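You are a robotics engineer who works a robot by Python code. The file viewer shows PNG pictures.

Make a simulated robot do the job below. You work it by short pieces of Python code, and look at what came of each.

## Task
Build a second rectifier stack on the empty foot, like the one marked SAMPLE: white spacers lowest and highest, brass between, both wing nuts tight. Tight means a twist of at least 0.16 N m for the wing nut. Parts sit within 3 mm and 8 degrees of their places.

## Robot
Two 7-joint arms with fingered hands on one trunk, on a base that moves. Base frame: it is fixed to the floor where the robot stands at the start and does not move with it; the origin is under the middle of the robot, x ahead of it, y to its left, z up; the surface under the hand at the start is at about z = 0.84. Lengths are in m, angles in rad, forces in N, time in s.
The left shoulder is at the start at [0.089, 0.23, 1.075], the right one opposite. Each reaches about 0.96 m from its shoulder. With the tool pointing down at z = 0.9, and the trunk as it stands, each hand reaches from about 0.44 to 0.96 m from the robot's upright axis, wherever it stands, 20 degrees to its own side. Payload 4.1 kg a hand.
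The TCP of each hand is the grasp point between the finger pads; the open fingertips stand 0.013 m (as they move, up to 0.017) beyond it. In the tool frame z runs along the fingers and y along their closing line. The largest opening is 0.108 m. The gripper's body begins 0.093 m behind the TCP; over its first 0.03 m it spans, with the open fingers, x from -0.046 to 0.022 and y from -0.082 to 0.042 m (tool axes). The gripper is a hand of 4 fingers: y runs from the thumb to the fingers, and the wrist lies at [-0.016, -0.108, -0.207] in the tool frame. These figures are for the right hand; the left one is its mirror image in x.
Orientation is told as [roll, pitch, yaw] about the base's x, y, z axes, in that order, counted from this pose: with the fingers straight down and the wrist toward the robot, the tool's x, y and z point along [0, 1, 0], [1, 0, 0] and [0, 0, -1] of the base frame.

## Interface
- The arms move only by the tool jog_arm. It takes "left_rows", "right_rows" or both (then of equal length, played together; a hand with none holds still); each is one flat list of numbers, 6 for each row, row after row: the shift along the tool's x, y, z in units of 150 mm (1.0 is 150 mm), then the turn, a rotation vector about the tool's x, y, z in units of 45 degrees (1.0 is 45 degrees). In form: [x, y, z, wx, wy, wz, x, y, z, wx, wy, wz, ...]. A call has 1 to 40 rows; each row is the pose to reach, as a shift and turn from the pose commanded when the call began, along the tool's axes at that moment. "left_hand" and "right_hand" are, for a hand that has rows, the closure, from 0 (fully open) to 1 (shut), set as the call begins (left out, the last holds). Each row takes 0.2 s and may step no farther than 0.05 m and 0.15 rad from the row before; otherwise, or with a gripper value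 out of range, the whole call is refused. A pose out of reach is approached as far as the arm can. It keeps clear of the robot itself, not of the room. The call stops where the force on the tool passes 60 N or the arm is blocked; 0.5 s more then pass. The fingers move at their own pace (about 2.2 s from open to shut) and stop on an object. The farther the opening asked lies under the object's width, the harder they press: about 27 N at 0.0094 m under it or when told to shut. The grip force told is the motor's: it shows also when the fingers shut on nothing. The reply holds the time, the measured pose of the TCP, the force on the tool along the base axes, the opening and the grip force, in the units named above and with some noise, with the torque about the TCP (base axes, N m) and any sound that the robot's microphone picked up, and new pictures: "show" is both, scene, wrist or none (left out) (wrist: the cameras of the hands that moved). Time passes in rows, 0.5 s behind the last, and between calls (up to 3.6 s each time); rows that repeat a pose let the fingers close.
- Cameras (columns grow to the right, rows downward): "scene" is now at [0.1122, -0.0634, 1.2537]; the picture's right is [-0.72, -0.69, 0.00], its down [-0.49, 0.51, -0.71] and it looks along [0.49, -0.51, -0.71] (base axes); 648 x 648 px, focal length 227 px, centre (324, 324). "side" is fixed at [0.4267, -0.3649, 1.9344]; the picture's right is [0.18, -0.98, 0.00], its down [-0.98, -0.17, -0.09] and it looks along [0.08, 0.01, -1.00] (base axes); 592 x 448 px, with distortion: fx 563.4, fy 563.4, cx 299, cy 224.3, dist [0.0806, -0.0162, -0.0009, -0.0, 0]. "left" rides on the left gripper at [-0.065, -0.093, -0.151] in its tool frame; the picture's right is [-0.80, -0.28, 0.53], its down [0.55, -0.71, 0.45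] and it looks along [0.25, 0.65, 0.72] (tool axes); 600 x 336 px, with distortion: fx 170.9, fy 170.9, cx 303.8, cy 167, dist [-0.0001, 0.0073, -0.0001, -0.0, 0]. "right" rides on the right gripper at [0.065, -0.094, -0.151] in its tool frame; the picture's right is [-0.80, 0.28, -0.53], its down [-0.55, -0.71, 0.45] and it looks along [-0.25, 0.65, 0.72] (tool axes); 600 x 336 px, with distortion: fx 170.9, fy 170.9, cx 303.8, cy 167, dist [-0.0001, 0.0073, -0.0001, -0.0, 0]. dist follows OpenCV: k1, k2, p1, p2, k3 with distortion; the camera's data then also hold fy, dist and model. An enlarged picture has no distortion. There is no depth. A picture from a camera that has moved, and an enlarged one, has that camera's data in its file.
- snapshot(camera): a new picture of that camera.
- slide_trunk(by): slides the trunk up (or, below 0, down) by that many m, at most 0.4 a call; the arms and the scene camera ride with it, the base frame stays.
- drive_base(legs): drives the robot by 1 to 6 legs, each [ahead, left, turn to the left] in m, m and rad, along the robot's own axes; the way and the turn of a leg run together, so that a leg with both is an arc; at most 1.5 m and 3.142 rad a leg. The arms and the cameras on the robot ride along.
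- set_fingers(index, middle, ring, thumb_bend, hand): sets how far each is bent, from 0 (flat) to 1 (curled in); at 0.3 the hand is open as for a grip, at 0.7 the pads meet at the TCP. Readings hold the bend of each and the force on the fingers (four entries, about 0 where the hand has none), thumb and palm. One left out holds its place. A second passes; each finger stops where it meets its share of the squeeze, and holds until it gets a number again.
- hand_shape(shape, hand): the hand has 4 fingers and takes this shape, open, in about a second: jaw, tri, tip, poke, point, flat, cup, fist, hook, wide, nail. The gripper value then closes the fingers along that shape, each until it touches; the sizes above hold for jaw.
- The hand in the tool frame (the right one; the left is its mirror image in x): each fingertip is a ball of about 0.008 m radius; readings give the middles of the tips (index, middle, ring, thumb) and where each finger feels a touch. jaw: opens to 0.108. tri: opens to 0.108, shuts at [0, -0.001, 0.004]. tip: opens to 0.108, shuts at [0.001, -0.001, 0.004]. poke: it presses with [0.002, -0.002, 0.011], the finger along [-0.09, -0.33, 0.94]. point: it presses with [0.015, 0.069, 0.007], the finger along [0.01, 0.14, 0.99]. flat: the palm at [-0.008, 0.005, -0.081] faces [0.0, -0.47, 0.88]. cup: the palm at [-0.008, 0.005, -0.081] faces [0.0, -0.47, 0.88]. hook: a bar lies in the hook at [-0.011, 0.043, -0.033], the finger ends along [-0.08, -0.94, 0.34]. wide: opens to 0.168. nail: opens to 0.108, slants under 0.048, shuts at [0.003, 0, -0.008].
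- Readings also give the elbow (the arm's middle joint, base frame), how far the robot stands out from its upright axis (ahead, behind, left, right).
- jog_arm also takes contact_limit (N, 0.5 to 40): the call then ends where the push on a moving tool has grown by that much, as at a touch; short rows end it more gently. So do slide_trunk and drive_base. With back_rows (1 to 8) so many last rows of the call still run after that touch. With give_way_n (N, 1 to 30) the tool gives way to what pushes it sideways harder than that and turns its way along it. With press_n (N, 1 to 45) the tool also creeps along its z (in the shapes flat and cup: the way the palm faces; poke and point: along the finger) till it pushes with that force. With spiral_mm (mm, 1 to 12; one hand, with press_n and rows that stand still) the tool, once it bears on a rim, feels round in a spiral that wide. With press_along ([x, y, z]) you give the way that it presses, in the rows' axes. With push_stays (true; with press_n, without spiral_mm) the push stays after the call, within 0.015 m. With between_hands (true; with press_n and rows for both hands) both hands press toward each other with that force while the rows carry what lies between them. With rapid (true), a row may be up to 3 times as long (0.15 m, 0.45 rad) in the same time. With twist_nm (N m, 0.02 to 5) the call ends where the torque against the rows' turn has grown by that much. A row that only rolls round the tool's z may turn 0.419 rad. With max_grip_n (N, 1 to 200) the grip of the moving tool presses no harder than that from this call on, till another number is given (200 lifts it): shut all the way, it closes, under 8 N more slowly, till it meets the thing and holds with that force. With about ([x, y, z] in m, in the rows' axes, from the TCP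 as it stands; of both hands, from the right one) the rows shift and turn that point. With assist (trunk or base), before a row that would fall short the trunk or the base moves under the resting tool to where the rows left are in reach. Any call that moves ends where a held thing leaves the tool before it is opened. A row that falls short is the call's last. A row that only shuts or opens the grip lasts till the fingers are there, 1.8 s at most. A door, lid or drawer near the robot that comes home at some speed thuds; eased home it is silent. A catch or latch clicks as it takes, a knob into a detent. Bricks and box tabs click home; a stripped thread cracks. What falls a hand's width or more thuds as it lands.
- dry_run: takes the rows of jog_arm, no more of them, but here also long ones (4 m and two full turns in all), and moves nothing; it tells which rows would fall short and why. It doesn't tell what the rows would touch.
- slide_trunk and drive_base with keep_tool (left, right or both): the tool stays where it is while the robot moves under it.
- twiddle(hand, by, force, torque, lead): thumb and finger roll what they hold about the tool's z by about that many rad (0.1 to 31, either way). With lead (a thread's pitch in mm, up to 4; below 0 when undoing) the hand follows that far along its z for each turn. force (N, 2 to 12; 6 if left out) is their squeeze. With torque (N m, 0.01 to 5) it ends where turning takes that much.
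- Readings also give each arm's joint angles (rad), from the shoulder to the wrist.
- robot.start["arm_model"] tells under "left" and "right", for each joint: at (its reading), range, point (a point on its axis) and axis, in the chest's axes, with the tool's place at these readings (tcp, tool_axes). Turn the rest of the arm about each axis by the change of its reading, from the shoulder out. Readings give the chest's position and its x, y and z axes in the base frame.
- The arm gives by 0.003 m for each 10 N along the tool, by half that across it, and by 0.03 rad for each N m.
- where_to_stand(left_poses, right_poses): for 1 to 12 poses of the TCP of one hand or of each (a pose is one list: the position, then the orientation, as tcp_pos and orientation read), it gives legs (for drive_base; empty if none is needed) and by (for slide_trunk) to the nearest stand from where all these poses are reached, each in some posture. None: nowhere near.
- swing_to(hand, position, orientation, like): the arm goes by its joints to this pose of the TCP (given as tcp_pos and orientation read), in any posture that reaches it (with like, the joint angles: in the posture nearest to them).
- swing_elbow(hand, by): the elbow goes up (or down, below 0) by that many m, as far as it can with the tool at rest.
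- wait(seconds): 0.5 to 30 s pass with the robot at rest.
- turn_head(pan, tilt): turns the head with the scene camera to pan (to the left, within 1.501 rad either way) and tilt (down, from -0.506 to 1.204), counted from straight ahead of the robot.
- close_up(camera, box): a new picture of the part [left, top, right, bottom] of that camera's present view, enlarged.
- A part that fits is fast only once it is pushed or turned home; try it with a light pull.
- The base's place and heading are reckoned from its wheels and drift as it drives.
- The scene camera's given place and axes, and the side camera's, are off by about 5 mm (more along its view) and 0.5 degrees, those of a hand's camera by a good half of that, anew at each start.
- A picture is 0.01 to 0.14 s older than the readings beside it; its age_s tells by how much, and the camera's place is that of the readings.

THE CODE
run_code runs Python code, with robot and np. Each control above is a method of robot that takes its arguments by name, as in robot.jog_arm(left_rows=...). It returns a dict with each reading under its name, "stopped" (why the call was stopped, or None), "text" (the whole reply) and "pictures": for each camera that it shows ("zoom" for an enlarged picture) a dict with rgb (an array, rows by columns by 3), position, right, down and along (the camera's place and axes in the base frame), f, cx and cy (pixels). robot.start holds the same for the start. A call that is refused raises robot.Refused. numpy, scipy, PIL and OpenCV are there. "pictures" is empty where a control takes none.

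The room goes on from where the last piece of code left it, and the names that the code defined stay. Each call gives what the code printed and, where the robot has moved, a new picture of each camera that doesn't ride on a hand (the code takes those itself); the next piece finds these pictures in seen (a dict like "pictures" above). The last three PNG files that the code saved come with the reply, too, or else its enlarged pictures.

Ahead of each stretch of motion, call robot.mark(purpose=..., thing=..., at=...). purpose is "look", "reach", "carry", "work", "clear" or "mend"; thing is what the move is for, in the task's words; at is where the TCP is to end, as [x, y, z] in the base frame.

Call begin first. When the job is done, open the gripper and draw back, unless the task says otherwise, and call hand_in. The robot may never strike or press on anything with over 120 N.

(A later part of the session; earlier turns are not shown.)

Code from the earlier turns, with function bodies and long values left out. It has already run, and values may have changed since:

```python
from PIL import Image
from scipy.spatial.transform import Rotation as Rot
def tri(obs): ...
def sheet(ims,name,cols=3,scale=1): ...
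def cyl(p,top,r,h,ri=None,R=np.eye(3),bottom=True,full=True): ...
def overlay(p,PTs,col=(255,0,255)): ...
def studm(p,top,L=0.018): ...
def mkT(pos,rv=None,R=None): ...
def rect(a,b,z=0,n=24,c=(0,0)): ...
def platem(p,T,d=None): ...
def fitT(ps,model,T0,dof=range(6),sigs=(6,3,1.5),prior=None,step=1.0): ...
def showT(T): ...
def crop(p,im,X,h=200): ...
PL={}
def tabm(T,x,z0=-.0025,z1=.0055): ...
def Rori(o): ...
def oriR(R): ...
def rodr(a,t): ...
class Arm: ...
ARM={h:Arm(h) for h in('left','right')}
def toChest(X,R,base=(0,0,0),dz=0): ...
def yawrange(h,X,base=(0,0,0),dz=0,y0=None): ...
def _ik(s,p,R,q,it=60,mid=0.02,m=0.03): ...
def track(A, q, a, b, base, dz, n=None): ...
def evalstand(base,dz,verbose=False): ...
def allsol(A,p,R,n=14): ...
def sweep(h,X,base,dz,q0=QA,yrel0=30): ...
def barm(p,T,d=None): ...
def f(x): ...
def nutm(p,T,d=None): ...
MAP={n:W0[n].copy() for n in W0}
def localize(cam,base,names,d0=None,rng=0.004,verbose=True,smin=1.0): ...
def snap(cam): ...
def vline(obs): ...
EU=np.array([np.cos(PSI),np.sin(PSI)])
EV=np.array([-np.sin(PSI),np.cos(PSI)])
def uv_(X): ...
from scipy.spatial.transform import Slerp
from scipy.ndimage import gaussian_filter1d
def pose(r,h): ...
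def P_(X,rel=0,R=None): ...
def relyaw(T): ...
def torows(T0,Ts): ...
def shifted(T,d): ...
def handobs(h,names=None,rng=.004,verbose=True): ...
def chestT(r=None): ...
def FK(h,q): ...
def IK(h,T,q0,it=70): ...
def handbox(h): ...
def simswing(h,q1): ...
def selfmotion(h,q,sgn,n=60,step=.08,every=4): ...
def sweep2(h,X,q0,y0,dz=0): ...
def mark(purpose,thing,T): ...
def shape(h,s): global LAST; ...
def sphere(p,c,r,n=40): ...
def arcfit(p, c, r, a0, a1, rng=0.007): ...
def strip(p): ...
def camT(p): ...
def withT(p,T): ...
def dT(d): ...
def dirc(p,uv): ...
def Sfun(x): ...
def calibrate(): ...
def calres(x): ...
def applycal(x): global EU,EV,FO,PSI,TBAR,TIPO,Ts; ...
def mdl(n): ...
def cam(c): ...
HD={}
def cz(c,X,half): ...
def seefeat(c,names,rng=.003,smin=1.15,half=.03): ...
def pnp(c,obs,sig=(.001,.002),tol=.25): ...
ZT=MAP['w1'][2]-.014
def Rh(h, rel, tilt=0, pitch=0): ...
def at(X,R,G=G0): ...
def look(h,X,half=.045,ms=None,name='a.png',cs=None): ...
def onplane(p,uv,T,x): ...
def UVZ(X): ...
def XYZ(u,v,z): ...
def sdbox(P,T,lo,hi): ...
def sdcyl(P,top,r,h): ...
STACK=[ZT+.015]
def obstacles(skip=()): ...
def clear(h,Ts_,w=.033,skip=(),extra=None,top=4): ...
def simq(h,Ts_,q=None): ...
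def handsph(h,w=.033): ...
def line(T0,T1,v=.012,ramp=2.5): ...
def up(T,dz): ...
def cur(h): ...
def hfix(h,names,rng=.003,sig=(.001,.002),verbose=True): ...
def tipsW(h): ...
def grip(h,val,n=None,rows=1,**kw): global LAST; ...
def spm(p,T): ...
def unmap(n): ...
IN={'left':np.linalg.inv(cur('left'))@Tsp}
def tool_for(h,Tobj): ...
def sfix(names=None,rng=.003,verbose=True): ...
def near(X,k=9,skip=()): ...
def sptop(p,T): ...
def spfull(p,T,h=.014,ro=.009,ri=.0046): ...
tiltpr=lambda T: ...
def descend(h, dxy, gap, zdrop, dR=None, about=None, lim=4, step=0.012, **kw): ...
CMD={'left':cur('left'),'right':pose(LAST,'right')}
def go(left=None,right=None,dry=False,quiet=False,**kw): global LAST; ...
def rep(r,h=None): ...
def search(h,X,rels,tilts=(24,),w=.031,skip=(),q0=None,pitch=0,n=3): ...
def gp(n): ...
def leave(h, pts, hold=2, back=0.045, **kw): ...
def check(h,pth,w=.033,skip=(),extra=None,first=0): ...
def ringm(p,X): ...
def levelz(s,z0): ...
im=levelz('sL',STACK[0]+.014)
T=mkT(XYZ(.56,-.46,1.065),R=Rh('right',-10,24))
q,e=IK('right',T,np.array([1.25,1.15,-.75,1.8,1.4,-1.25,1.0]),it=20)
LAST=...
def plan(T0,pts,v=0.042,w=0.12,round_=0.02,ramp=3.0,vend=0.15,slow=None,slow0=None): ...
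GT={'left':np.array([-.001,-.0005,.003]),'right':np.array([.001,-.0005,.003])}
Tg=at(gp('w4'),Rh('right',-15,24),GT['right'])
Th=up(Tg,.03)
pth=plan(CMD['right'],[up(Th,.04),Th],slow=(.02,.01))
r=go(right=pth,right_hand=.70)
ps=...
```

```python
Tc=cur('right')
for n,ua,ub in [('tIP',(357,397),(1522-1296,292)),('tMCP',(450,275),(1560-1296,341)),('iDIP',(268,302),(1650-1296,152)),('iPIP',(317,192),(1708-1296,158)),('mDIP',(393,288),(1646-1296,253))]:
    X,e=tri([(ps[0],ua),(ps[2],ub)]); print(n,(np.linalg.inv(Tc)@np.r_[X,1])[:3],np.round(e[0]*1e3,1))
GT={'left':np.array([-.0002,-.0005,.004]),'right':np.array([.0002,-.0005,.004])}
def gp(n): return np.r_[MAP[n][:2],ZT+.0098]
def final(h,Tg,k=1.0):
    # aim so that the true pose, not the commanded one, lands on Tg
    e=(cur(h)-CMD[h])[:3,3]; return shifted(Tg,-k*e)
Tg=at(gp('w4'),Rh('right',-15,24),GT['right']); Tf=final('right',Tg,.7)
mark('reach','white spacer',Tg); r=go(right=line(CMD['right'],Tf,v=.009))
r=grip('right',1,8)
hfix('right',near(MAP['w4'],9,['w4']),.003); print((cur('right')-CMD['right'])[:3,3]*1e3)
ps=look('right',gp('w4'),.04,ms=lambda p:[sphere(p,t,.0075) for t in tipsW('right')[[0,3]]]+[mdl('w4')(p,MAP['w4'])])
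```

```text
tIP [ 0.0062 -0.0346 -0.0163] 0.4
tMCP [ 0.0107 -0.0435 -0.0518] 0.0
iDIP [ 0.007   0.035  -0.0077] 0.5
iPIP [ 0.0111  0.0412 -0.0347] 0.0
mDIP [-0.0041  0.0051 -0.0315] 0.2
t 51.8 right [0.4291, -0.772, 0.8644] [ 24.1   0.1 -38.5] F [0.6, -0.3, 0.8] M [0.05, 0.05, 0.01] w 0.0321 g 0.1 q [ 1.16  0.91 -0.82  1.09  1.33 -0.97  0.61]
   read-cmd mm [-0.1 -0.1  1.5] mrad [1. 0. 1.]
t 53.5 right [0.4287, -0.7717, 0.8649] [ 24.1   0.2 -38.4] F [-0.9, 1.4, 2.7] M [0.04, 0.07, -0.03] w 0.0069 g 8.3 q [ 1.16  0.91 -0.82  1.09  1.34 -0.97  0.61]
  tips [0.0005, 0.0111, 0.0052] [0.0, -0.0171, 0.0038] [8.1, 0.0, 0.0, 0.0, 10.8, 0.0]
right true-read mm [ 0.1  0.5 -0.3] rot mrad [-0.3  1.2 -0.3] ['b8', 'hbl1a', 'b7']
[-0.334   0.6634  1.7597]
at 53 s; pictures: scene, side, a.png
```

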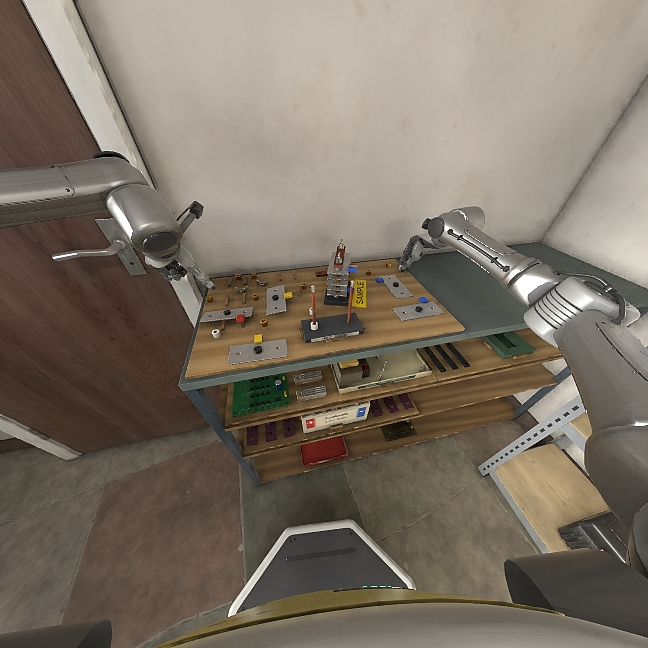

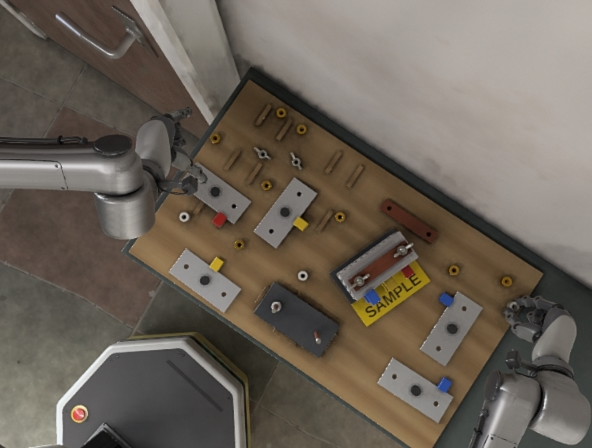

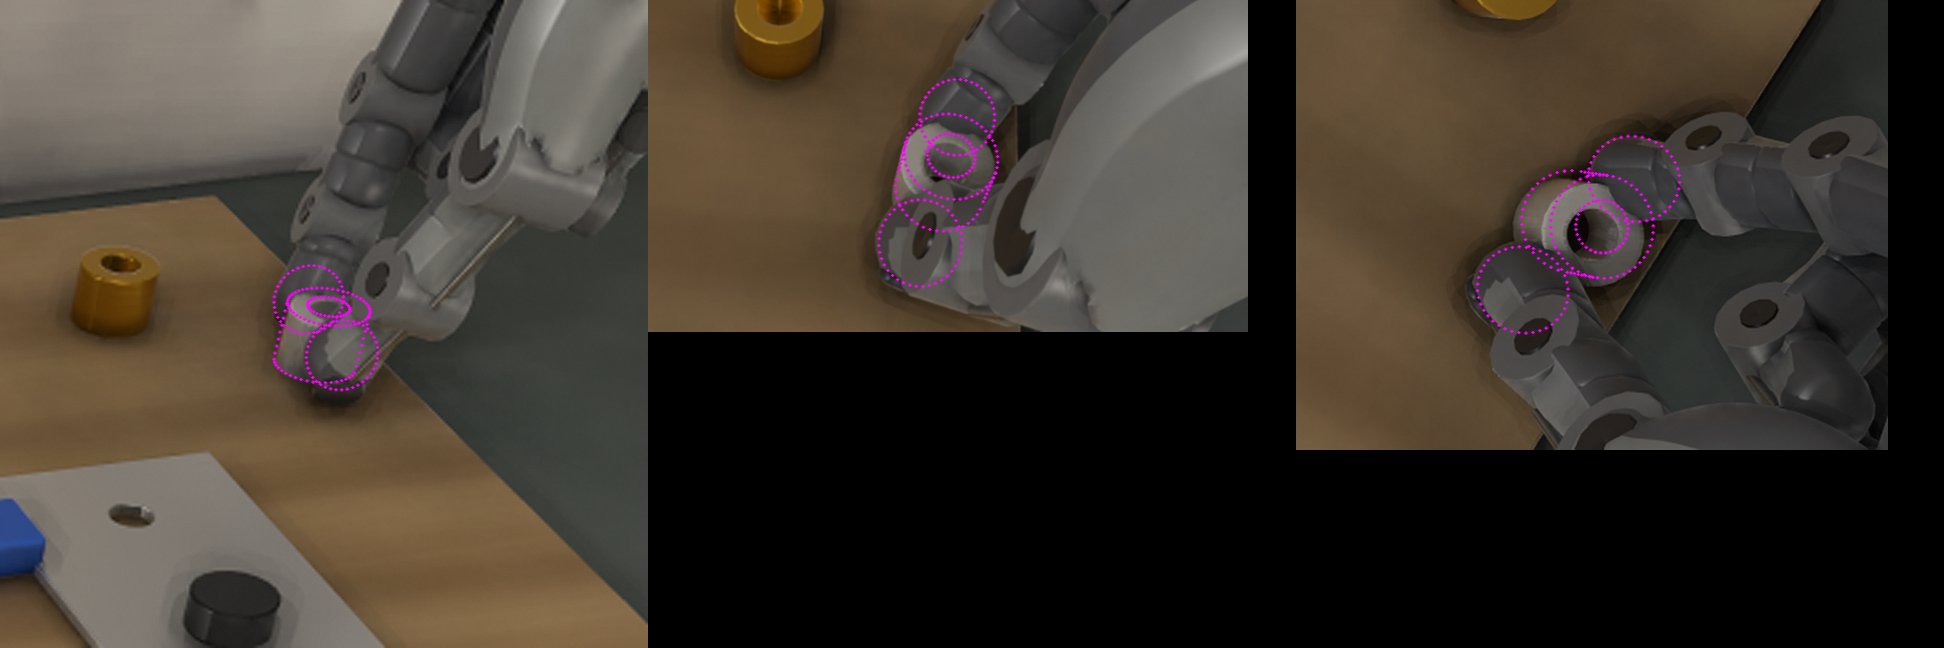

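```python
handsph_nail=handsph
def handsph(h,w=.033):
    if SHP.get(h,LAST[h+'_shape'])=='nail': return handsph_nail(h,w)
    o=(w-.033)/2
    caps=[((0,.0248+o,.005),(0,.035+o,-.008),.0078,.009),((0,.035+o,-.008),(-.003,.041+o*.7,-.035),.009,.011),((-.003,.041+o*.7,-.035),(-.010,.030,-.084),.011,.012),
      ((.001,-.0252-o,.0035),(.003,-.035-o,-.016),.0088,.0105),((.003,-.035-o,-.016),(.002,-.0435-o*.7,-.052),.0105,.014),((.001,-.040-o*.7,-.057),(.001,-.030,-.095),.016,.019),
      ((.0096,-.0043,-.0513),(.010,.004,-.0325),.008,.009),((.010,.004,-.0325),(.010,.0334,-.036),.009,.011),((.010,.0334,-.036),(.010,.030,-.09),.011,.012),
      ((.027,-.0086,-.06),(.029,.0,-.042),.008,.009),((.029,.0,-.042),(.031,.028,-.044),.009,.011),((.031,.028,-.044),(.032,.024,-.095),.011,.012),
      ((-.004,.012,-.10),(.002,-.075,-.165),.019,.024),((.028,.010,-.10),(.026,-.075,-.165),.019,.024),((.014,-.09,-.185),(.016,-.13,-.235),.04,.048),
      ((-.067,-.098,-.158),(-.070,-.110,-.171),.017,.017),((-.06,-.10,-.168),(-.01,-.095,-.18),.009,.009)]
    out=[]
    for a,b,r0,r1 in caps:
        a=np.array(a);b=np.array(b);n=max(2,int(np.linalg.norm(b-a)/(.6*min(r0,r1)))+1)
        for t in np.linspace(0,1,n): out.append(np.r_[a+t*(b-a),r0+t*(r1-r0)])
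    out=np.array(out)
    if h=='right': out[:,0]*=-1
    return out
SHP={}
def fitsp(h,T0,cs,dof=(0,1,2,3,4),name='a.png',extra=None):
    ps=[cz(c,T0[:3,3]-[0,0,.005],.025) for c in cs]
    T,s=fitT(ps,sptop,T0,[d for d in dof if d<3],(5,3,1.5))
    T,s=fitT(ps,spfull,T,dof,(2,1.2),prior=tiltpr)
    sheet([overlay(p,[spfull(p,T)]+(extra(p) if extra else [])) for p in ps],name,len(ps),.75); print('spacer',showT(T),round(s,2),'vs guess',np.round((T-T0)[:3,3]*1e3,1)); return T
def carry_spacer(h,n,stud,rel,tilt=24,gap=.008,via=None,lift=.03):
    R=Rh(h,rel,tilt); T0=CMD[h]; Th=mkT(MAP[stud]+[0,0,.014+gap]-R@IN[h][:3,3],R=R); d=(Th-T0)[:3,3]
    a=up(T0,lift); b=up(T0,.085); b[:2,3]+=.12*d[:2]; c=up(Th,.04); c[:2,3]-=.22*d[:2]
    pts=[a,b]+([via] if via is not None else [])+[c,up(Th,.03),Th]
    pth=plan(T0,pts,v=.04,round_=.02,slow=(.018,.008),slow0=(.012,.012))
    ex=np.r_[IN[h][:3,3]-IN[h][:3,2]*.007,.0105][None]
    check(h,pth,w=.018,extra=ex,first=3,skip=[n]); return pth,Th
Tsp=fitsp('right',mkT(MAP['w4'],[0,0,0]),['right','side','scene'],dof=(0,1))
IN['right']=np.linalg.inv(cur('right'))@Tsp; unmap('w4'); print(IN['right'][:3,3])
pth,Th=carry_spacer('right','w4','sR',15); low=[up(Th,-z) for z in np.linspace(0,.131,8)]
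print(simq('right',pth+low)[1],clear('right',low,.018))
```

```text
spacer [ 0.4282 -0.769   0.8639  0.      0.      0.    ] 1.1 vs guess [-1.6  1.4  0. ]
[ 0.0009 -0.0019  0.0012]
right 18 q [ 1.19  1.15 -0.7   2.21  1.48 -1.21  1.09] margin 0.31(j4) err 0.0000 dq 0.13 elb [ 0.17 -0.63  1.06]
    [('sR', (4.5, 28)), ('b8', (62.4, 0)), ('table', (64.3, 0)), ('sample', (64.3, 28)), ('bl1', (65.2, 0))]
q [ 0.94  1.1  -0.81  2.26  1.18 -1.06  1.09] margin 0.25(j4) err 0.0000 dq 0.13 elb [ 0.15 -0.64  0.99] [('foot', (2.5, 7)), ('sR', (3.1, 2)), ('table', (17.5, 7)), ('sample', (39.0, 7))]
at 53 s; pictures: a.png
```

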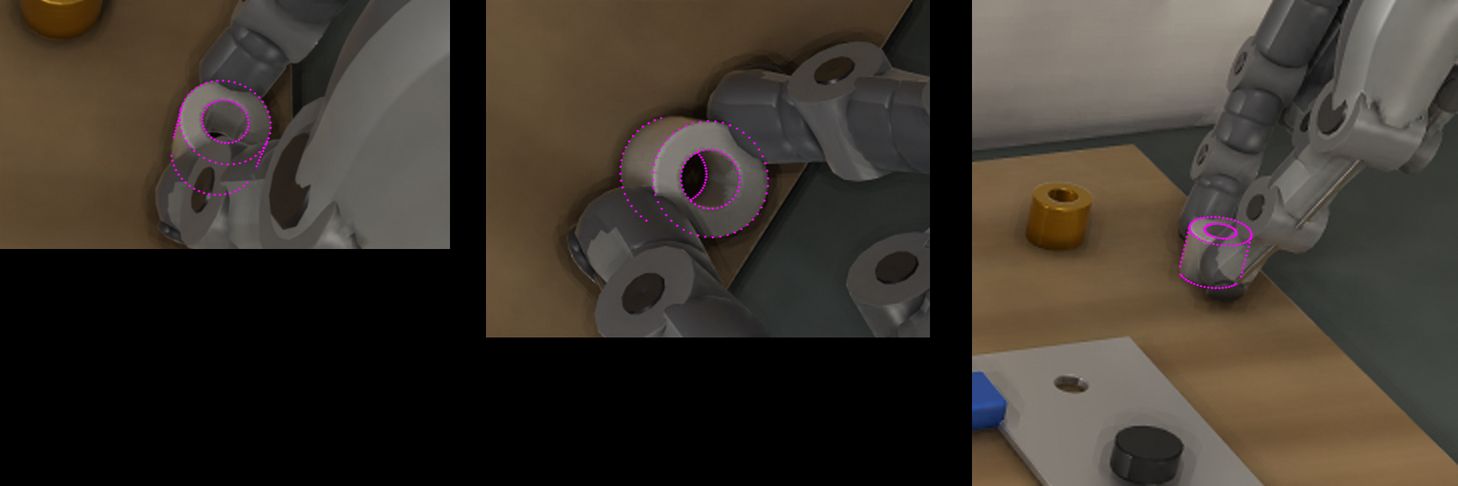

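```python
def measure_over(h,stud):
    sfix(verbose=False); hfix(h,near(MAP[stud],12,[stud]),.003); print('true-cmd',np.round((cur(h)-CMD[h])[:3,3]*1e3,1),LAST[h+'_fingertips'][0],LAST[h+'_fingertips'][3])
    T=fitsp(h,cur(h)@IN[h],[h,'side','scene'],extra=lambda p:[studm(p,MAP[stud])]); IN[h]=np.linalg.inv(cur(h))@T
    print('bore bottom - stud mm',np.round((T[:3,3]-.014*T[:3,2]-MAP[stud])*1e3,1)); return T
mark('carry','white spacer',Th); r=go(right=pth)
T3=measure_over('right','sR')
```

```text
t 57.4 right [0.3122, -0.4149, 1.0108] [23.9  0.3 -8.6] F [0.8, 0.6, -0.4] M [0.02, 0.04, 0.01] w 0.0088 g 3.7 q [ 1.2   1.13 -0.7   2.2   1.47 -1.22  1.09]
   read-cmd mm [-0.2  0.9  0. ] mrad [-1.  6. -1.]
right true-read mm [-0.2 -0.4  0.2] rot mrad [ 2.2 -0.1  0.7] ['sL', 'w3', 'hbl2b', 'hy2a', 'dbl2', 'hy1a', 'b6', 'b5', 'dy1', 'dy2', 'hbl1b']
true-cmd [-0.5  0.5  0.2] [0.0005, 0.0111, 0.0052] [0.0, -0.0171, 0.0038]
spacer [ 0.3107 -0.4137  1.0113  1.1697  0.764  29.8315] 1.28 vs guess [0.4 0.  1. ]
bore bottom - stud mm [-0.4  0.7  9.2]
at 57 s; pictures: scene, side, a.png
```

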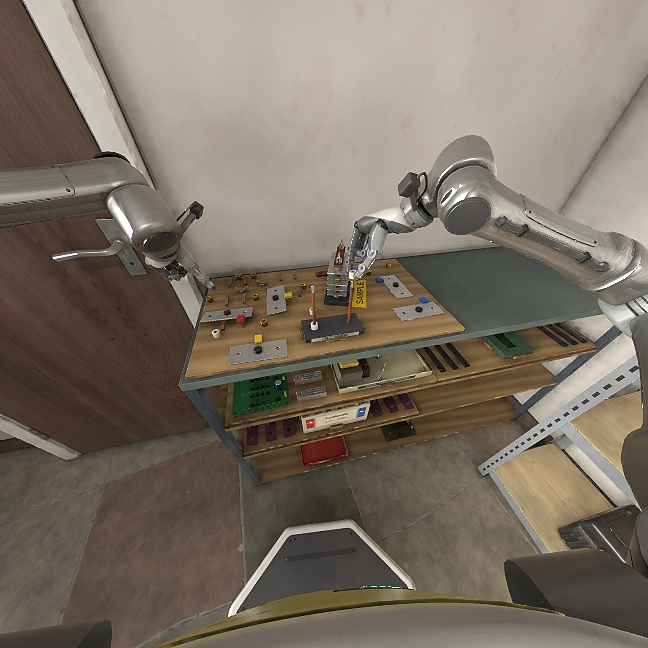

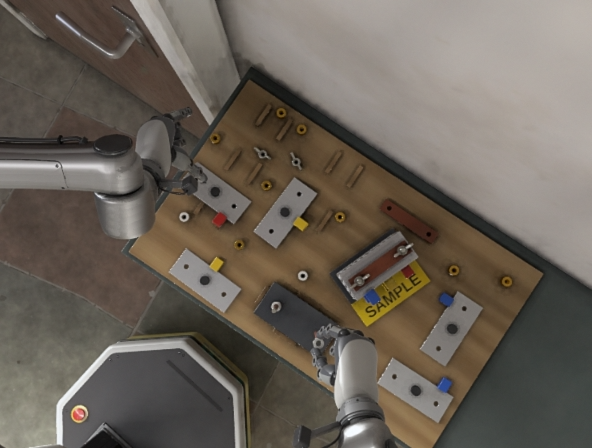

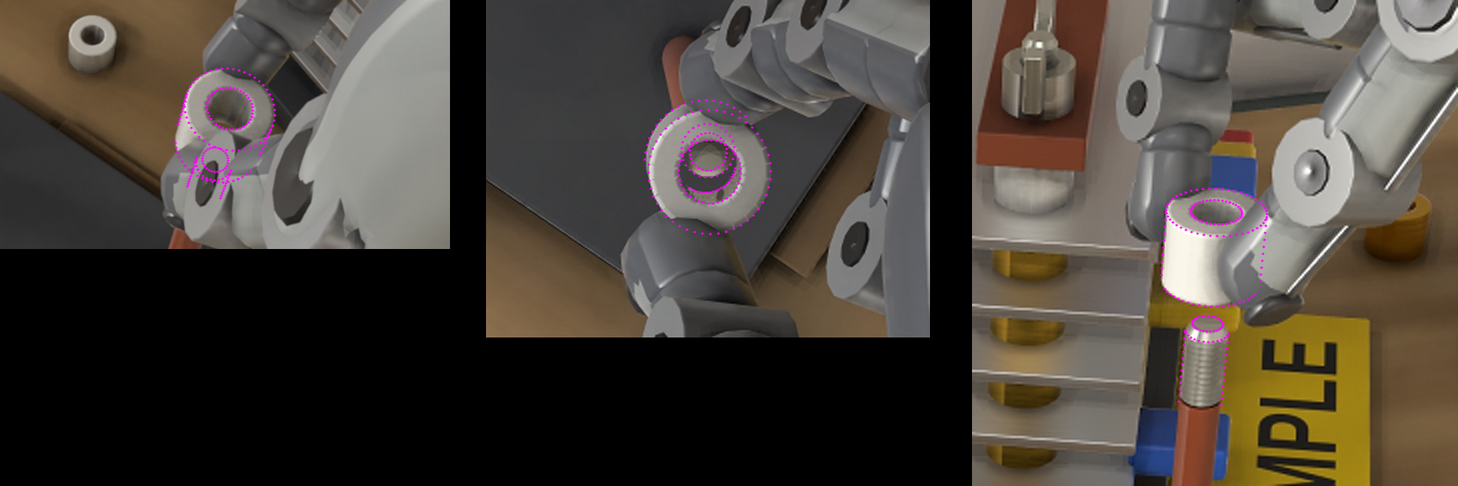

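```python
def slide_down(h,T3,stud,zbase,what,lim=6,above=.0018,k=.8):
    mid=T3[:3,3]-.010*T3[:3,2]; dxy=k*(MAP[stud]-mid)[:2]; gap=T3[2,3]-.014-MAP[stud][2]; zd=T3[2,3]-.014-zbase-above
    T1=shifted(CMD[h],np.r_[dxy,0]); zs=[.002,gap*.6,gap,gap+.004]; zs+=list(np.linspace(zs[-1],zd,max(2,int((zd-zs[-1])/.012)+2))[1:])
    pth=[up(T1,-z) for z in zs]; mark('carry',what,pth[-1]); r=go(**{h:pth},contact_limit=lim); return r,pth
r,pth=slide_down('right',T3,'sR',STACK[-1],'white spacer')
ps=look('right',np.r_[MAP['sR'][:2],STACK[-1]+.02],.05,ms=lambda p:[spm(p,cur('right')@IN['right'])],cs=['scene','right'])
```

```text
t 63.3 right [0.3126, -0.4151, 0.8794] [23.9  0.3 -8.5] F [0.5, 0.6, 0.4] M [-0.03, 0.0, -0.02] w 0.0088 g 3.3 q [ 0.96  1.09 -0.82  2.25  1.18 -1.07  1.09]
   read-cmd mm [-0.1  1.2 -0. ] mrad [-1.  6.  1.]
at 63 s; pictures: scene, side, a.png
```

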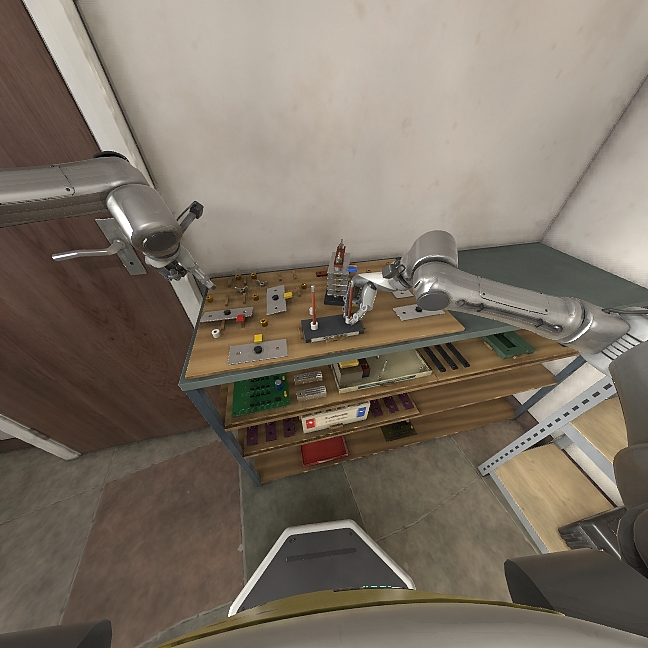

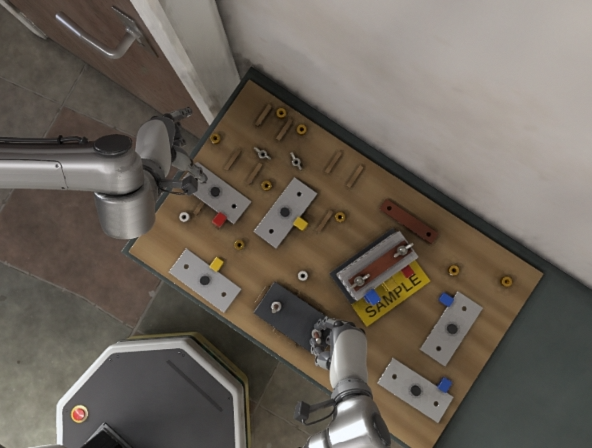

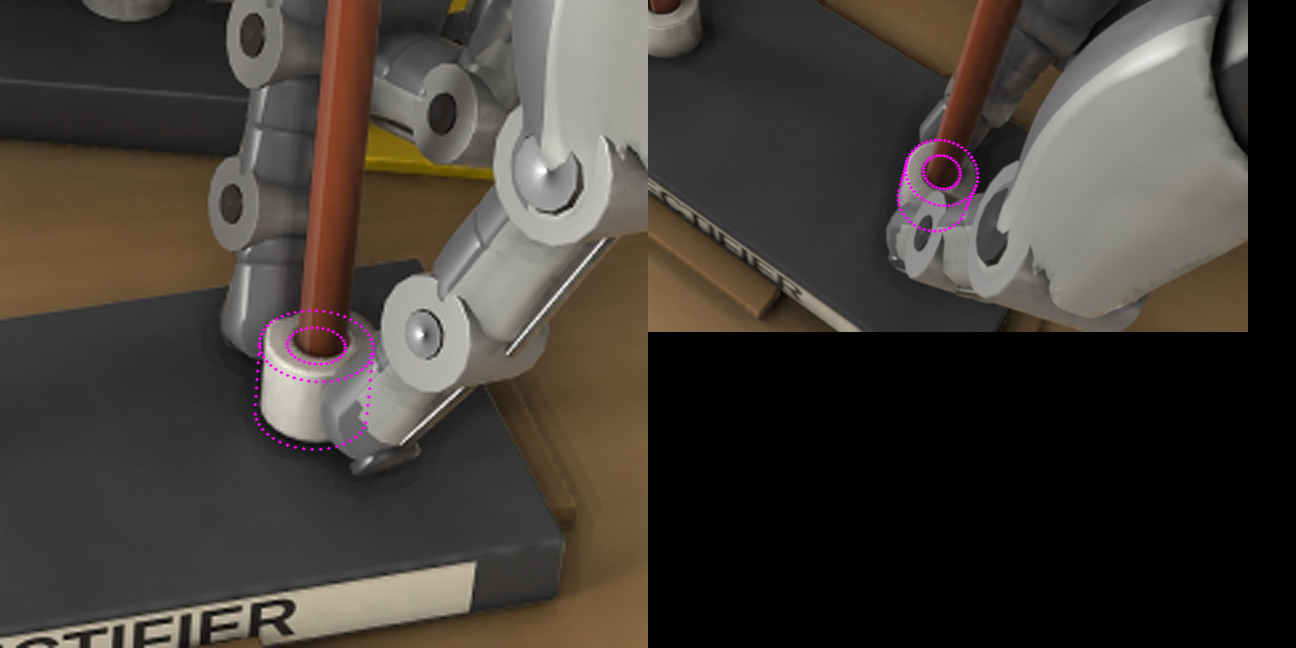

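```python
def footT(z): 
    d=MAP['sR']-MAP['sL']; return mkT(np.r_[((MAP['sL']+MAP['sR'])/2)[:2],z],[0,0,np.arctan2(d[1],d[0])])
GN={'left':np.array([-.001,-.0005,-.0085]),'right':np.array([.001,-.0005,-.0085])}
SHP={'right':'nail'}
ztop=STACK[0]+.017
for dl in (0,15,25,35,45):
    row=[]
    for tilt in (-12,-8,-4,0,5):
        Tp=at(footT(ztop)[:3,3]+[0,0,.0095],Rh('right',dl,tilt),GN['right']); c=dict(clear('right',[up(Tp,z) for z in np.linspace(0,.12,25)],.03,top=20))
        row.append((tilt,c['sR'][0],c['sL'][0],c['sample'][0]))
    print(dl,row)
```

```text
0 [(-12, 9.6, -1.2, 55.4), (-8, 7.0, 5.5, 54.6), (-4, -0.1, 12.4, 53.9), (0, -7.2, 19.2, 53.1), (5, -15.7, 27.8, 52.1)]
15 [(-12, 11.4, -1.5, 60.9), (-8, 8.2, 4.8, 59.3), (-4, 1.1, 11.1, 57.7), (0, -6.0, 17.5, 56.2), (5, -13.9, 25.5, 53.8)]
25 [(-12, 13.6, -3.1, 61.0), (-8, 7.6, 2.9, 58.9), (-4, 0.9, 9.1, 57.0), (0, -5.2, 15.4, 55.2), (5, -11.1, 23.2, 51.0)]
35 [(-12, 13.7, -4.3, 62.2), (-8, 7.5, 1.0, 59.8), (-4, 1.9, 6.4, 57.6), (0, -3.2, 11.9, 55.5), (5, -7.2, 18.9, 49.8)]
45 [(-12, 12.4, -8.2, 64.4), (-8, 6.6, -3.4, 61.9), (-4, 1.7, 1.8, 59.4), (0, -1.8, 7.2, 56.8), (5, -3.6, 14.1, 50.1)]
at 63 s; pictures: none, as the robot has not moved
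```

```python
SHP={}
def plate_rel(n):  # turn the plate still needs, degrees
    return (np.degrees(np.arctan2(*footT(0)[[1,0],0])-np.arctan2(*PL[n][[1,0],0]))+180)%360-180
print({n:round(plate_rel(n),1) for n in PL})
RP=Rh('right',15,-7.5)   # hand when the plate lies in its place
def plate_grasp(h,n,Rp,hz=.0098):
    Tp=at(np.array([0,0,hz])+footT(0)[:3,3],Rp,GN[h]); return PL[n]@np.linalg.inv(footT(0))@Tp
Tg=plate_grasp('right','bl1',RP); print(relyaw(Tg))
Tm=shifted(CMD['right'],np.r_[.01*EU-.09*EV,.10])
pth=leave('right',[Tm,up(Tg,.085)],round_=.03,w=.12); check('right',pth,first=3)
SHP={'right':'nail'}; p2=plan(up(Tg,.085),[up(Tg,.022)],v=.016,slow=(.02,.009)); print(simq('right',pth+p2+[Tg])[1],clear('right',p2+[Tg],.03)); SHP={}
print(go(right=pth+p2+[Tg],dry=True))
```

```text
{'red': np.float64(2.2), 'y1': np.float64(-87.2), 'y2': np.float64(-177.9), 'bl1': np.float64(90.1), 'bl2': np.float64(178.5)}
-75.13722824856835
right 22 q [ 1.48  0.81 -1.22  1.4   1.08 -2.01  1.88] margin 0.00(j6) err 0.0000 dq 0.13 elb [ 0.28 -0.52  1.09]
    [('sR', (15.1, 0)), ('foot', (31.7, 0)), ('sample', (32.0, 1)), ('table', (46.7, 0)), ('bl1', (67.4, 33))]
q [ 1.37  0.79 -1.26  1.42  1.02 -1.92  1.95] margin 0.00(j6) err 0.0000 dq 0.13 elb [ 0.28 -0.52  1.05] [('bl1', (1.6, 9)), ('table', (4.3, 9)), ('sample', (20.1, 9)), ('bl2', (68.0, 9))]
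every row is in reach
right fingertips at the last pose, as now bent (base frame): [[0.362, -0.675, 0.849], [0.363, -0.661, 0.915], [0.347, -0.655, 0.925], [0.365, -0.647, 0.85]]
at 63 s; pictures: scene, side
```

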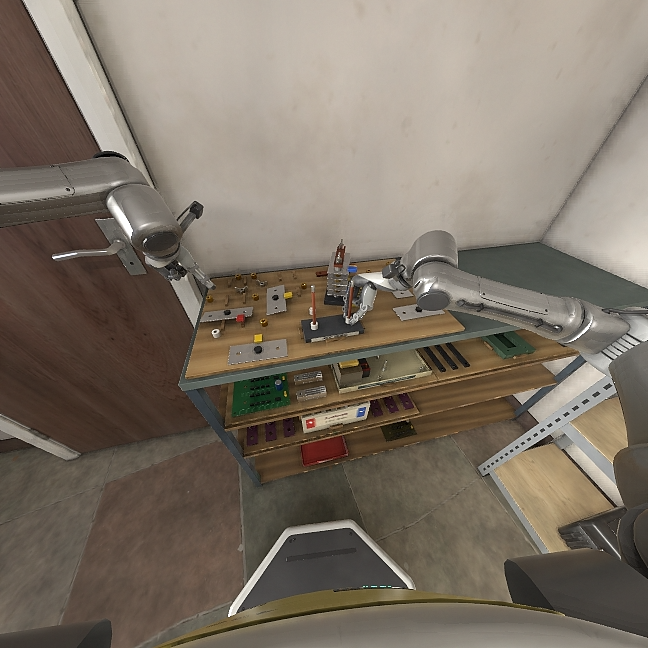

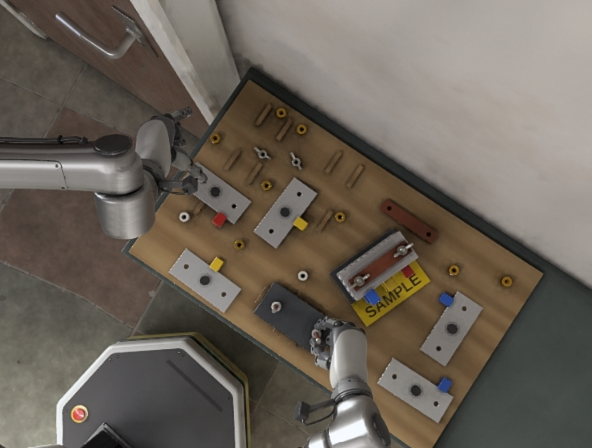

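```python
def seqsim(h,steps,dz,q=None):
    q=np.array(LAST[h+'_joint angles'] if q is None else q); T0=CMD[h]; out=[]
    C=chestT(); C[2,3]+=dz; Ci=np.linalg.inv(C); A=ARM[h]
    for name,Tg,hi in steps:
        za=max(T0[2,3]+.06,.96); pts=[up(T0,za-T0[2,3])]
        Tb=up(Tg,hi); ang=Rot.from_matrix(Tb[:3,:3]@T0[:3,:3].T).magnitude()
        pts+=[Tb,Tg]; mg=9;E=0
        for T in plan(T0,pts,v=.05,w=.15,ramp=1):
            D=Ci@T; q,e=A.ik(D[:3,3]-[.006,0,-.001],D[:3,:3],q,it=10,m=0); E=max(E,e); m=np.minimum(q-A.rng[:,0],A.rng[:,1]-q)
            if m.min()<mg: mg=m.min(); j=m.argmin()+1
        out.append('%s %.2f(j%d)%s'%(name,mg,j,' FAIL' if E>.002 else '')); T0=Tg
    return ' | '.join(out)
def place_plate(h,Rp,lvl): return at(footT(STACK[0]+.017*lvl)[:3,3]+[0,0,.0098],Rp,GN[h])
def place_sp(h,stud,rel,lvl,tilt=24): return at(np.r_[MAP[stud][:2],STACK[0]+.017*lvl+.01],Rh(h,rel,tilt),GT[h])
def pick_sp(h,n,rel,tilt=24): return at(gp(n),Rh(h,rel,tilt),GT[h])
h='right'
for dl in (15,25):
  R1=Rh(h,dl,-7);R2=Rh(h,0,-7);R5=Rh(h,-45,0)
  stepsR=[('bl1',plate_grasp(h,'bl1',R1),.06),('p1',place_plate(h,R1,1),.14),('b7',pick_sp(h,'b7',-15),.07),('sR',place_sp(h,'sR',15,1),.15),('y1',plate_grasp(h,'y1',R2),.16),('p2',place_plate(h,R2,2),.13),
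    ('b8',pick_sp(h,'b8',-15),.07),('sR',place_sp(h,'sR',15,2),.13),('b5',pick_sp(h,'b5',20,15),.16),('sR',place_sp(h,'sR',15,3),.11),('bl2',plate_grasp(h,'bl2',R5),.06),('p5',place_plate(h,R5,5),.08)]
  for dz in (0,.08,.15): print(dl,dz,seqsim(h,stepsR,dz))
h='left'; R3=Rh(h,-10,-7); R4=Rh(h,-30,-4)
stepsL=[('b3',pick_sp(h,'b3',50),.07),('sL',place_sp(h,'sL',-10,1),.15),('b6',pick_sp(h,'b6',-10),.07),('sL',place_sp(h,'sL',-10,2),.13),('red',plate_grasp(h,'red',R3),.07),('p3',place_plate(h,R3,3),.11),('b1',pick_sp(h,'b1',20),.07),('sL',place_sp(h,'sL',-10,3),.11),
   ('y2',plate_grasp(h,'y2',R4),.1),('p4',place_plate(h,R4,4),.1),('b2',pick_sp(h,'b2',40),.07),('sR',place_sp(h,'sR',-10,4),.1)]
print(relyaw(plate_grasp(h,'y2',R4)))
for dz in (0,.08,.15): print(dz,seqsim(h,stepsL,dz))
```

```text
15 0 bl1 0.02(j6) | p1 0.00(j6) | b7 0.19(j4) | sR 0.25(j4) | y1 0.25(j4) | p2 0.20(j4) | b8 0.21(j4) | sR 0.25(j4) | b5 0.26(j4) | sR 0.25(j4) | bl2 0.00(j6) | p5 0.00(j6) FAIL
15 0.08 bl1 0.06(j6) | p1 0.00(j6) | b7 0.21(j4) | sR 0.25(j4) | y1 0.26(j4) | p2 0.21(j4) | b8 0.21(j4) | sR 0.25(j4) | b5 0.25(j4) | sR 0.25(j4) | bl2 0.02(j6) | p5 0.00(j6) FAIL
15 0.15 bl1 0.12(j6) | p1 0.04(j6) | b7 0.24(j4) | sR 0.26(j4) | y1 0.31(j4) | p2 0.22(j4) | b8 0.26(j4) | sR 0.25(j4) | b5 0.29(j4) | sR 0.26(j4) | bl2 0.16(j6) | p5 0.00(j6) FAIL
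25 0 bl1 0.09(j6) | p1 0.05(j6) | b7 0.20(j4) | sR 0.25(j4) | y1 0.26(j4) | p2 0.21(j4) | b8 0.21(j4) | sR 0.25(j4) | b5 0.26(j4) | sR 0.25(j4) | bl2 0.00(j6) | p5 0.00(j6) FAIL
25 0.08 bl1 0.14(j6) | p1 0.09(j6) | b7 0.21(j4) | sR 0.25(j4) | y1 0.26(j4) | p2 0.21(j4) | b8 0.22(j4) | sR 0.25(j4) | b5 0.25(j4) | sR 0.25(j4) | bl2 0.02(j6) | p5 0.00(j6) FAIL
25 0.15 bl1 0.20(j6) | p1 0.13(j6) | b7 0.24(j4) | sR 0.26(j4) | y1 0.31(j4) | p2 0.22(j4) | b8 0.26(j4) | sR 0.25(j4) | b5 0.29(j4) | sR 0.26(j4) | bl2 0.16(j6) | p5 0.00(j6) FAIL
147.92675118890224
0 b3 0.56(j6) | sL 0.53(j4) | b6 0.54(j4) | sL 0.54(j4) | red 0.56(j4) | p3 0.55(j6) | b1 0.60(j6) | sL 0.55(j4) | y2 0.09(j6) | p4 0.00(j6) | b2 0.77(j6) | sR 0.73(j4)
0.08 b3 0.60(j5) | sL 0.52(j4) | b6 0.52(j4) | sL 0.52(j4) | red 0.52(j4) | p3 0.66(j6) | b1 0.70(j6) | sL 0.52(j4) | y2 0.18(j6) | p4 0.03(j6) | b2 0.70(j5) | sR 0.70(j4)
0.15 b3 0.50(j5) | sL 0.46(j5) | b6 0.52(j5) | sL 0.50(j5) | red 0.53(j4) | p3 0.71(j3) | b1 0.78(j3) | sL 0.52(j4) | y2 0.22(j6) | p4 0.08(j6) | b2 0.64(j5) | sR 0.60(j5)
at 63 s; pictures: none, as the robot has not moved
```

```python
def turn_pts(Ta,Tb,sign=None,n=4,f0=0,f1=1):
    # waypoints from Ta to Tb; the turn about the vertical takes the given sense
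    Ra,Rb=Ta[:3,:3],Tb[:3,:3]; ya=np.arctan2(Ra[1,1],Ra[0,1]); yb=np.arctan2(Rb[1,1],Rb[0,1]); d=(yb-ya+np.pi)%(2*np.pi)-np.pi
    if sign and np.sign(d)!=sign and abs(d)>1.5: d+=sign*2*np.pi
    Z=lambda a:Rot.from_rotvec([0,0,a]).as_matrix(); sl=Slerp([0,1],Rot.from_matrix([Z(-ya)@Ra,Z(-yb)@Rb]))
    out=[]
    for t in np.linspace(0,1,n+1)[1:]:
        f=np.clip((t-f0)/(f1-f0),0,1); out.append(mkT(Ta[:3,3]+t*(Tb-Ta)[:3,3],R=Z(ya+f*d)@sl(f).as_matrix()))
    return out
def seqsim(h,steps,dz,q=None,verbose=False):
    q=np.array(LAST[h+'_joint angles'] if q is None else q); T0=CMD[h]; out=[]
    C=chestT(); C[2,3]+=dz; Ci=np.linalg.inv(C); A=ARM[h]
    for st_ in steps:
        name,Tg,hi=st_[:3]; sg=st_[3] if len(st_)>3 else None
        Ta=up(T0,.05); pts=[Ta]+turn_pts(Ta,up(Tg,hi),sg,8,0,.7 if name[0]=='p' else 1)+[Tg]; mg=9;E=0
        for T in plan(T0,pts,v=.05,w=.15,ramp=1):
            D=Ci@T; q,e=A.ik(D[:3,3]-[.006,0,-.001],D[:3,:3],q,it=10,m=0); E=max(E,e); m=np.minimum(q-A.rng[:,0],A.rng[:,1]-q)
            if m.min()<mg: mg=m.min(); j=m.argmin()+1
        out.append('%s %.2f(j%d)%s'%(name,mg,j,' FAIL' if E>.002 else '')); T0=Tg
    return ' | '.join(out)
h='right'; R1=Rh(h,15,-7)
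stepsR[0]=('bl1',plate_grasp(h,'bl1',R1),.06); stepsR[1]=('p1',place_plate(h,R1,1),.14)
stepsR[-2]=stepsR[-2]+(1,); stepsR[-1]=stepsR[-1]+(-1,); stepsL[8]=stepsL[8]+(1,); stepsL[9]=stepsL[9]+(-1,)
for dz in (0,.12,.18,.25): print(dz,seqsim('right',stepsR,dz)); print('     ',seqsim('left',stepsL,dz))
```

```text
0 bl1 0.00(j6) | p1 0.02(j6) | b7 0.19(j4) | sR 0.25(j4) | y1 0.26(j4) | p2 0.20(j6) | b8 0.21(j4) | sR 0.25(j4) | b5 0.26(j4) | sR 0.25(j4) | bl2 0.00(j6) | p5 0.00(j6)
      b3 0.56(j6) | sL 0.53(j4) | b6 0.54(j4) | sL 0.54(j4) | red 0.56(j4) | p3 0.53(j6) | b1 0.59(j6) | sL 0.55(j4) | y2 0.00(j6) | p4 0.02(j6) | b2 0.75(j6) | sR 0.73(j4)
0.12 bl1 0.05(j6) | p1 0.07(j6) | b7 0.24(j4) | sR 0.26(j4) | y1 0.29(j4) | p2 0.17(j6) | b8 0.25(j4) | sR 0.25(j4) | b5 0.28(j4) | sR 0.25(j4) | bl2 0.06(j6) | p5 0.00(j6)
      b3 0.54(j5) | sL 0.52(j4) | b6 0.52(j4) | sL 0.52(j4) | red 0.52(j4) | p3 0.69(j6) | b1 0.73(j6) | sL 0.52(j4) | y2 0.02(j6) | p4 0.04(j6) | b2 0.66(j5) | sR 0.66(j5)
0.18 bl1 0.11(j6) | p1 0.12(j6) | b7 0.31(j4) | sR 0.27(j4) | y1 0.35(j4) | p2 0.19(j6) | b8 0.30(j6) | sR 0.27(j4) | b5 0.33(j4) | sR 0.27(j4) | bl2 0.17(j6) | p5 0.00(j6)
      b3 0.46(j5) | sL 0.39(j5) | b6 0.43(j5) | sL 0.43(j5) | red 0.50(j5) | p3 0.64(j3) | b1 0.76(j3) | sL 0.46(j5) | y2 0.01(j6) | p4 0.04(j6) | b2 0.60(j5) | sR 0.53(j5)
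0.25 bl1 0.21(j6) | p1 0.22(j6) | b7 0.42(j4) | sR 0.31(j4) | y1 0.45(j4) | p2 0.25(j6) | b8 0.11(j4) FAIL | sR 0.00(j4) FAIL | b5 0.00(j4) FAIL | sR 0.00(j4) FAIL | bl2 0.00(j4) FAIL | p5 0.00(j4) FAIL
      b3 0.36(j5) | sL 0.24(j5) | b6 0.23(j5) | sL 0.27(j5) | red 0.34(j5) | p3 0.48(j3) | b1 0.65(j3) | sL 0.28(j5) | y2 0.01(j6) | p4 0.05(j6) | b2 0.55(j5) | sR 0.40(j5)
at 63 s; pictures: none, as the robot has not moved
```

```python
for sg in (1,-1):
    o=selfmotion('right',LAST['right_joint angles'],sg,16,every=0)
    for q in o[3::4]:
        print(np.round(q,2),np.round(UVZ(FK('right',q)[1][3])[0],2)); print('    ',seqsim('right',stepsR,0,q)); print('    ',seqsim('right',stepsR,.15,q))
```

```text
[ 1.1   1.18 -1.03  2.25  1.19 -0.92  1.16] [ 0.16 -0.64  1.04]
     bl1 0.06(j6) | p1 0.08(j6) | b7 0.19(j4) | sR 0.25(j4) | y1 0.25(j4) | p2 0.20(j4) | b8 0.21(j4) | sR 0.25(j4) | b5 0.26(j4) | sR 0.25(j4) | bl2 0.00(j6) | p5 0.00(j6)
     bl1 0.14(j6) | p1 0.16(j6) | b7 0.26(j4) | sR 0.26(j4) | y1 0.31(j4) | p2 0.21(j4) | b8 0.26(j4) | sR 0.25(j4) | b5 0.29(j4) | sR 0.25(j4) | bl2 0.20(j6) | p5 0.00(j6)
[ 1.27  1.24 -1.25  2.26  1.17 -0.78  1.22] [ 0.16 -0.64  1.08]
     bl1 0.16(j6) | p1 0.18(j6) | b7 0.19(j4) | sR 0.24(j4) | y1 0.24(j4) | p2 0.19(j4) | b8 0.20(j4) | sR 0.24(j4) | b5 0.25(j4) | sR 0.24(j4) | bl2 0.02(j6) | p5 0.03(j6)
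     bl1 0.21(j6) | p1 0.20(j4) | b7 0.26(j4) | sR 0.25(j4) | y1 0.31(j4) | p2 0.20(j4) | b8 0.25(j4) | sR 0.25(j4) | b5 0.29(j4) | sR 0.24(j4) | bl2 0.28(j4) | p5 0.00(j6)
[ 1.44  1.27 -1.48  2.26  1.15 -0.65  1.29] [ 0.16 -0.64  1.12]
     bl1 0.24(j4) | p1 0.18(j4) | b7 0.18(j4) | sR 0.24(j4) | y1 0.24(j4) | p2 0.19(j4) | b8 0.20(j4) | sR 0.24(j4) | b5 0.25(j4) | sR 0.24(j4) | bl2 0.10(j6) | p5 0.12(j6)
     bl1 0.30(j6) | p1 0.20(j4) | b7 0.26(j4) | sR 0.25(j4) | y1 0.31(j4) | p2 0.20(j4) | b8 0.25(j4) | sR 0.25(j4) | b5 0.30(j4) | sR 0.25(j4) | bl2 0.29(j4) | p5 0.16(j6)
[ 1.6   1.28 -1.7   2.25  1.1  -0.53  1.37] [ 0.16 -0.63  1.16]
     bl1 0.24(j4) | p1 0.18(j4) | b7 0.18(j4) | sR 0.24(j4) | y1 0.24(j4) | p2 0.19(j4) | b8 0.20(j4) | sR 0.24(j4) | b5 0.25(j4) | sR 0.24(j4) | bl2 0.16(j6) | p5 0.19(j6)
     bl1 0.32(j4) | p1 0.20(j4) | b7 0.26(j4) | sR 0.25(j4) | y1 0.32(j4) | p2 0.20(j4) | b8 0.24(j4) | sR 0.26(j4) | b5 0.32(j4) | sR 0.26(j4) | bl2 0.00(j3) | p5 0.03(j3)
[ 0.84  0.96 -0.63  2.24  1.16 -1.24  1.02] [ 0.16 -0.61  0.93]
     bl1 0.00(j6) | p1 0.02(j6) | b7 0.19(j4) | sR 0.25(j4) | y1 0.25(j4) | p2 0.20(j6) | b8 0.21(j4) | sR 0.25(j4) | b5 0.26(j4) | sR 0.25(j4) | bl2 0.00(j6) | p5 0.00(j6)
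     bl1 0.03(j6) | p1 0.04(j6) | b7 0.28(j4) | sR 0.27(j4) | y1 0.32(j4) | p2 0.06(j6) | b8 0.18(j6) | sR 0.27(j4) | b5 0.30(j4) | sR 0.26(j4) | bl2 0.03(j6) | p5 0.00(j6)
[ 0.75  0.8  -0.46  2.23  1.11 -1.43  0.95] [ 0.17 -0.58  0.88]
     bl1 0.00(j6) | p1 0.02(j6) | b7 0.19(j4) | sR 0.25(j4) | y1 0.25(j4) | p2 0.20(j6) | b8 0.21(j4) | sR 0.25(j4) | b5 0.26(j4) | sR 0.25(j4) | bl2 0.00(j6) | p5 0.00(j6)
     bl1 0.01(j6) | p1 0.01(j6) | b7 0.29(j4) | sR 0.28(j4) | y1 0.33(j4) | p2 0.00(j6) | b8 0.14(j6) | sR 0.27(j4) | b5 0.31(j4) | sR 0.27(j4) | bl2 0.00(j6) | p5 0.00(j6)
[ 0.7   0.63 -0.32  2.22  1.05 -1.62  0.86] [ 0.18 -0.54  0.83]
     bl1 0.00(j6) | p1 0.02(j6) | b7 0.19(j4) | sR 0.25(j4) | y1 0.25(j4) | p2 0.20(j6) | b8 0.21(j4) | sR 0.25(j4) | b5 0.26(j4) | sR 0.25(j4) | bl2 0.00(j6) | p5 0.00(j6)
     bl1 0.00(j6) | p1 0.00(j6) | b7 0.29(j6) | sR 0.28(j4) | y1 0.33(j4) | p2 0.00(j6) | b8 0.14(j6) | sR 0.27(j4) | b5 0.31(j4) | sR 0.27(j4) | bl2 0.00(j6) | p5 0.00(j6)
[ 0.67  0.45 -0.19  2.21  0.96 -1.8   0.75] [ 0.19 -0.48  0.8 ]
     bl1 0.00(j6) | p1 0.02(j6) | b7 0.19(j4) | sR 0.25(j4) | y1 0.25(j4) | p2 0.20(j6) | b8 0.21(j4) | sR 0.25(j4) | b5 0.26(j4) | sR 0.25(j4) | bl2 0.00(j6) | p5 0.00(j6)
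     bl1 0.01(j6) | p1 0.00(j6) | b7 0.20(j6) | sR 0.19(j6) | y1 0.33(j6) | p2 0.00(j6) | b8 0.14(j6) | sR 0.27(j4) | b5 0.31(j4) | sR 0.27(j4) | bl2 0.00(j6) | p5 0.00(j6)
at 63 s; pictures: none, as the robot has not moved
```

```python
RP=Rh('right',15,-7.5); Tg=plate_grasp('right','bl1',RP)
Tmid=mkT(Tg[:3,3]+np.r_[-.02*EU+.0*EV,.085],R=Rh('right',-45,0))
Tm=shifted(CMD['right'],np.r_[.01*EU-.09*EV,.10])
pth=leave('right',[Tm,Tmid],round_=.03,w=.12); check('right',pth,first=3); q=simq('right',pth)[0]
o=selfmotion('right',q,1,20,every=0); z0=FK('right',q)[1][3][2]; keep=CMD['right']; CMD['right']=Tmid
for qq in o[7::3]: print(round(FK('right',qq)[1][3][2]-z0,3),np.round(qq,2),seqsim('right',stepsR,0,qq))
CMD['right']=keep
```

```text
right 18 q [ 1.31  1.04 -1.06  1.78  0.96 -1.72  1.58] margin 0.26(j4) err 0.0000 dq 0.12 elb [ 0.22 -0.6   1.07]
    [('sR', (14.8, 0)), ('foot', (30.7, 0)), ('sample', (31.8, 1)), ('table', (45.7, 0)), ('bl1', (66.4, 28))]
0.086 [ 1.61  1.13 -1.5   1.81  1.14 -1.48  1.72] bl1 0.23(j6) | p1 0.18(j4) | b7 0.18(j4) | sR 0.24(j4) | y1 0.24(j4) | p2 0.19(j4) | b8 0.20(j4) | sR 0.24(j4) | b5 0.25(j4) | sR 0.24(j4) | bl2 0.07(j6) | p5 0.09(j6)
0.116 [ 1.73  1.13 -1.68  1.81  1.19 -1.38  1.76] bl1 0.32(j6) | p1 0.18(j4) | b7 0.18(j4) | sR 0.24(j4) | y1 0.24(j4) | p2 0.19(j4) | b8 0.20(j4) | sR 0.24(j4) | b5 0.25(j4) | sR 0.24(j4) | bl2 0.13(j6) | p5 0.16(j6)
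0.144 [ 1.85  1.12 -1.85  1.81  1.24 -1.29  1.79] bl1 0.42(j6) | p1 0.18(j4) | b7 0.18(j4) | sR 0.24(j4) | y1 0.24(j4) | p2 0.19(j4) | b8 0.20(j4) | sR 0.24(j4) | b5 0.25(j4) | sR 0.25(j4) | bl2 0.18(j6) | p5 0.19(j4)
0.172 [ 1.97  1.1  -2.02  1.81  1.29 -1.19  1.82] bl1 0.51(j3) | p1 0.18(j4) | b7 0.19(j4) | sR 0.24(j4) | y1 0.24(j4) | p2 0.20(j4) | b8 0.20(j4) | sR 0.25(j4) | b5 0.25(j4) | sR 0.23(j3) | bl2 0.14(j3) | p5 0.19(j4)
0.199 [ 2.07  1.05 -2.19  1.81  1.35 -1.08  1.85] bl1 0.36(j3) | p1 0.19(j4) | b7 0.19(j4) | sR 0.25(j4) | y1 0.25(j4) | p2 0.20(j4) | b8 0.21(j4) | sR 0.23(j3) | b5 0.21(j3) | sR 0.12(j3) | bl2 0.19(j3) | p5 0.19(j4)
at 63 s; pictures: none, as the robot has not moved
```

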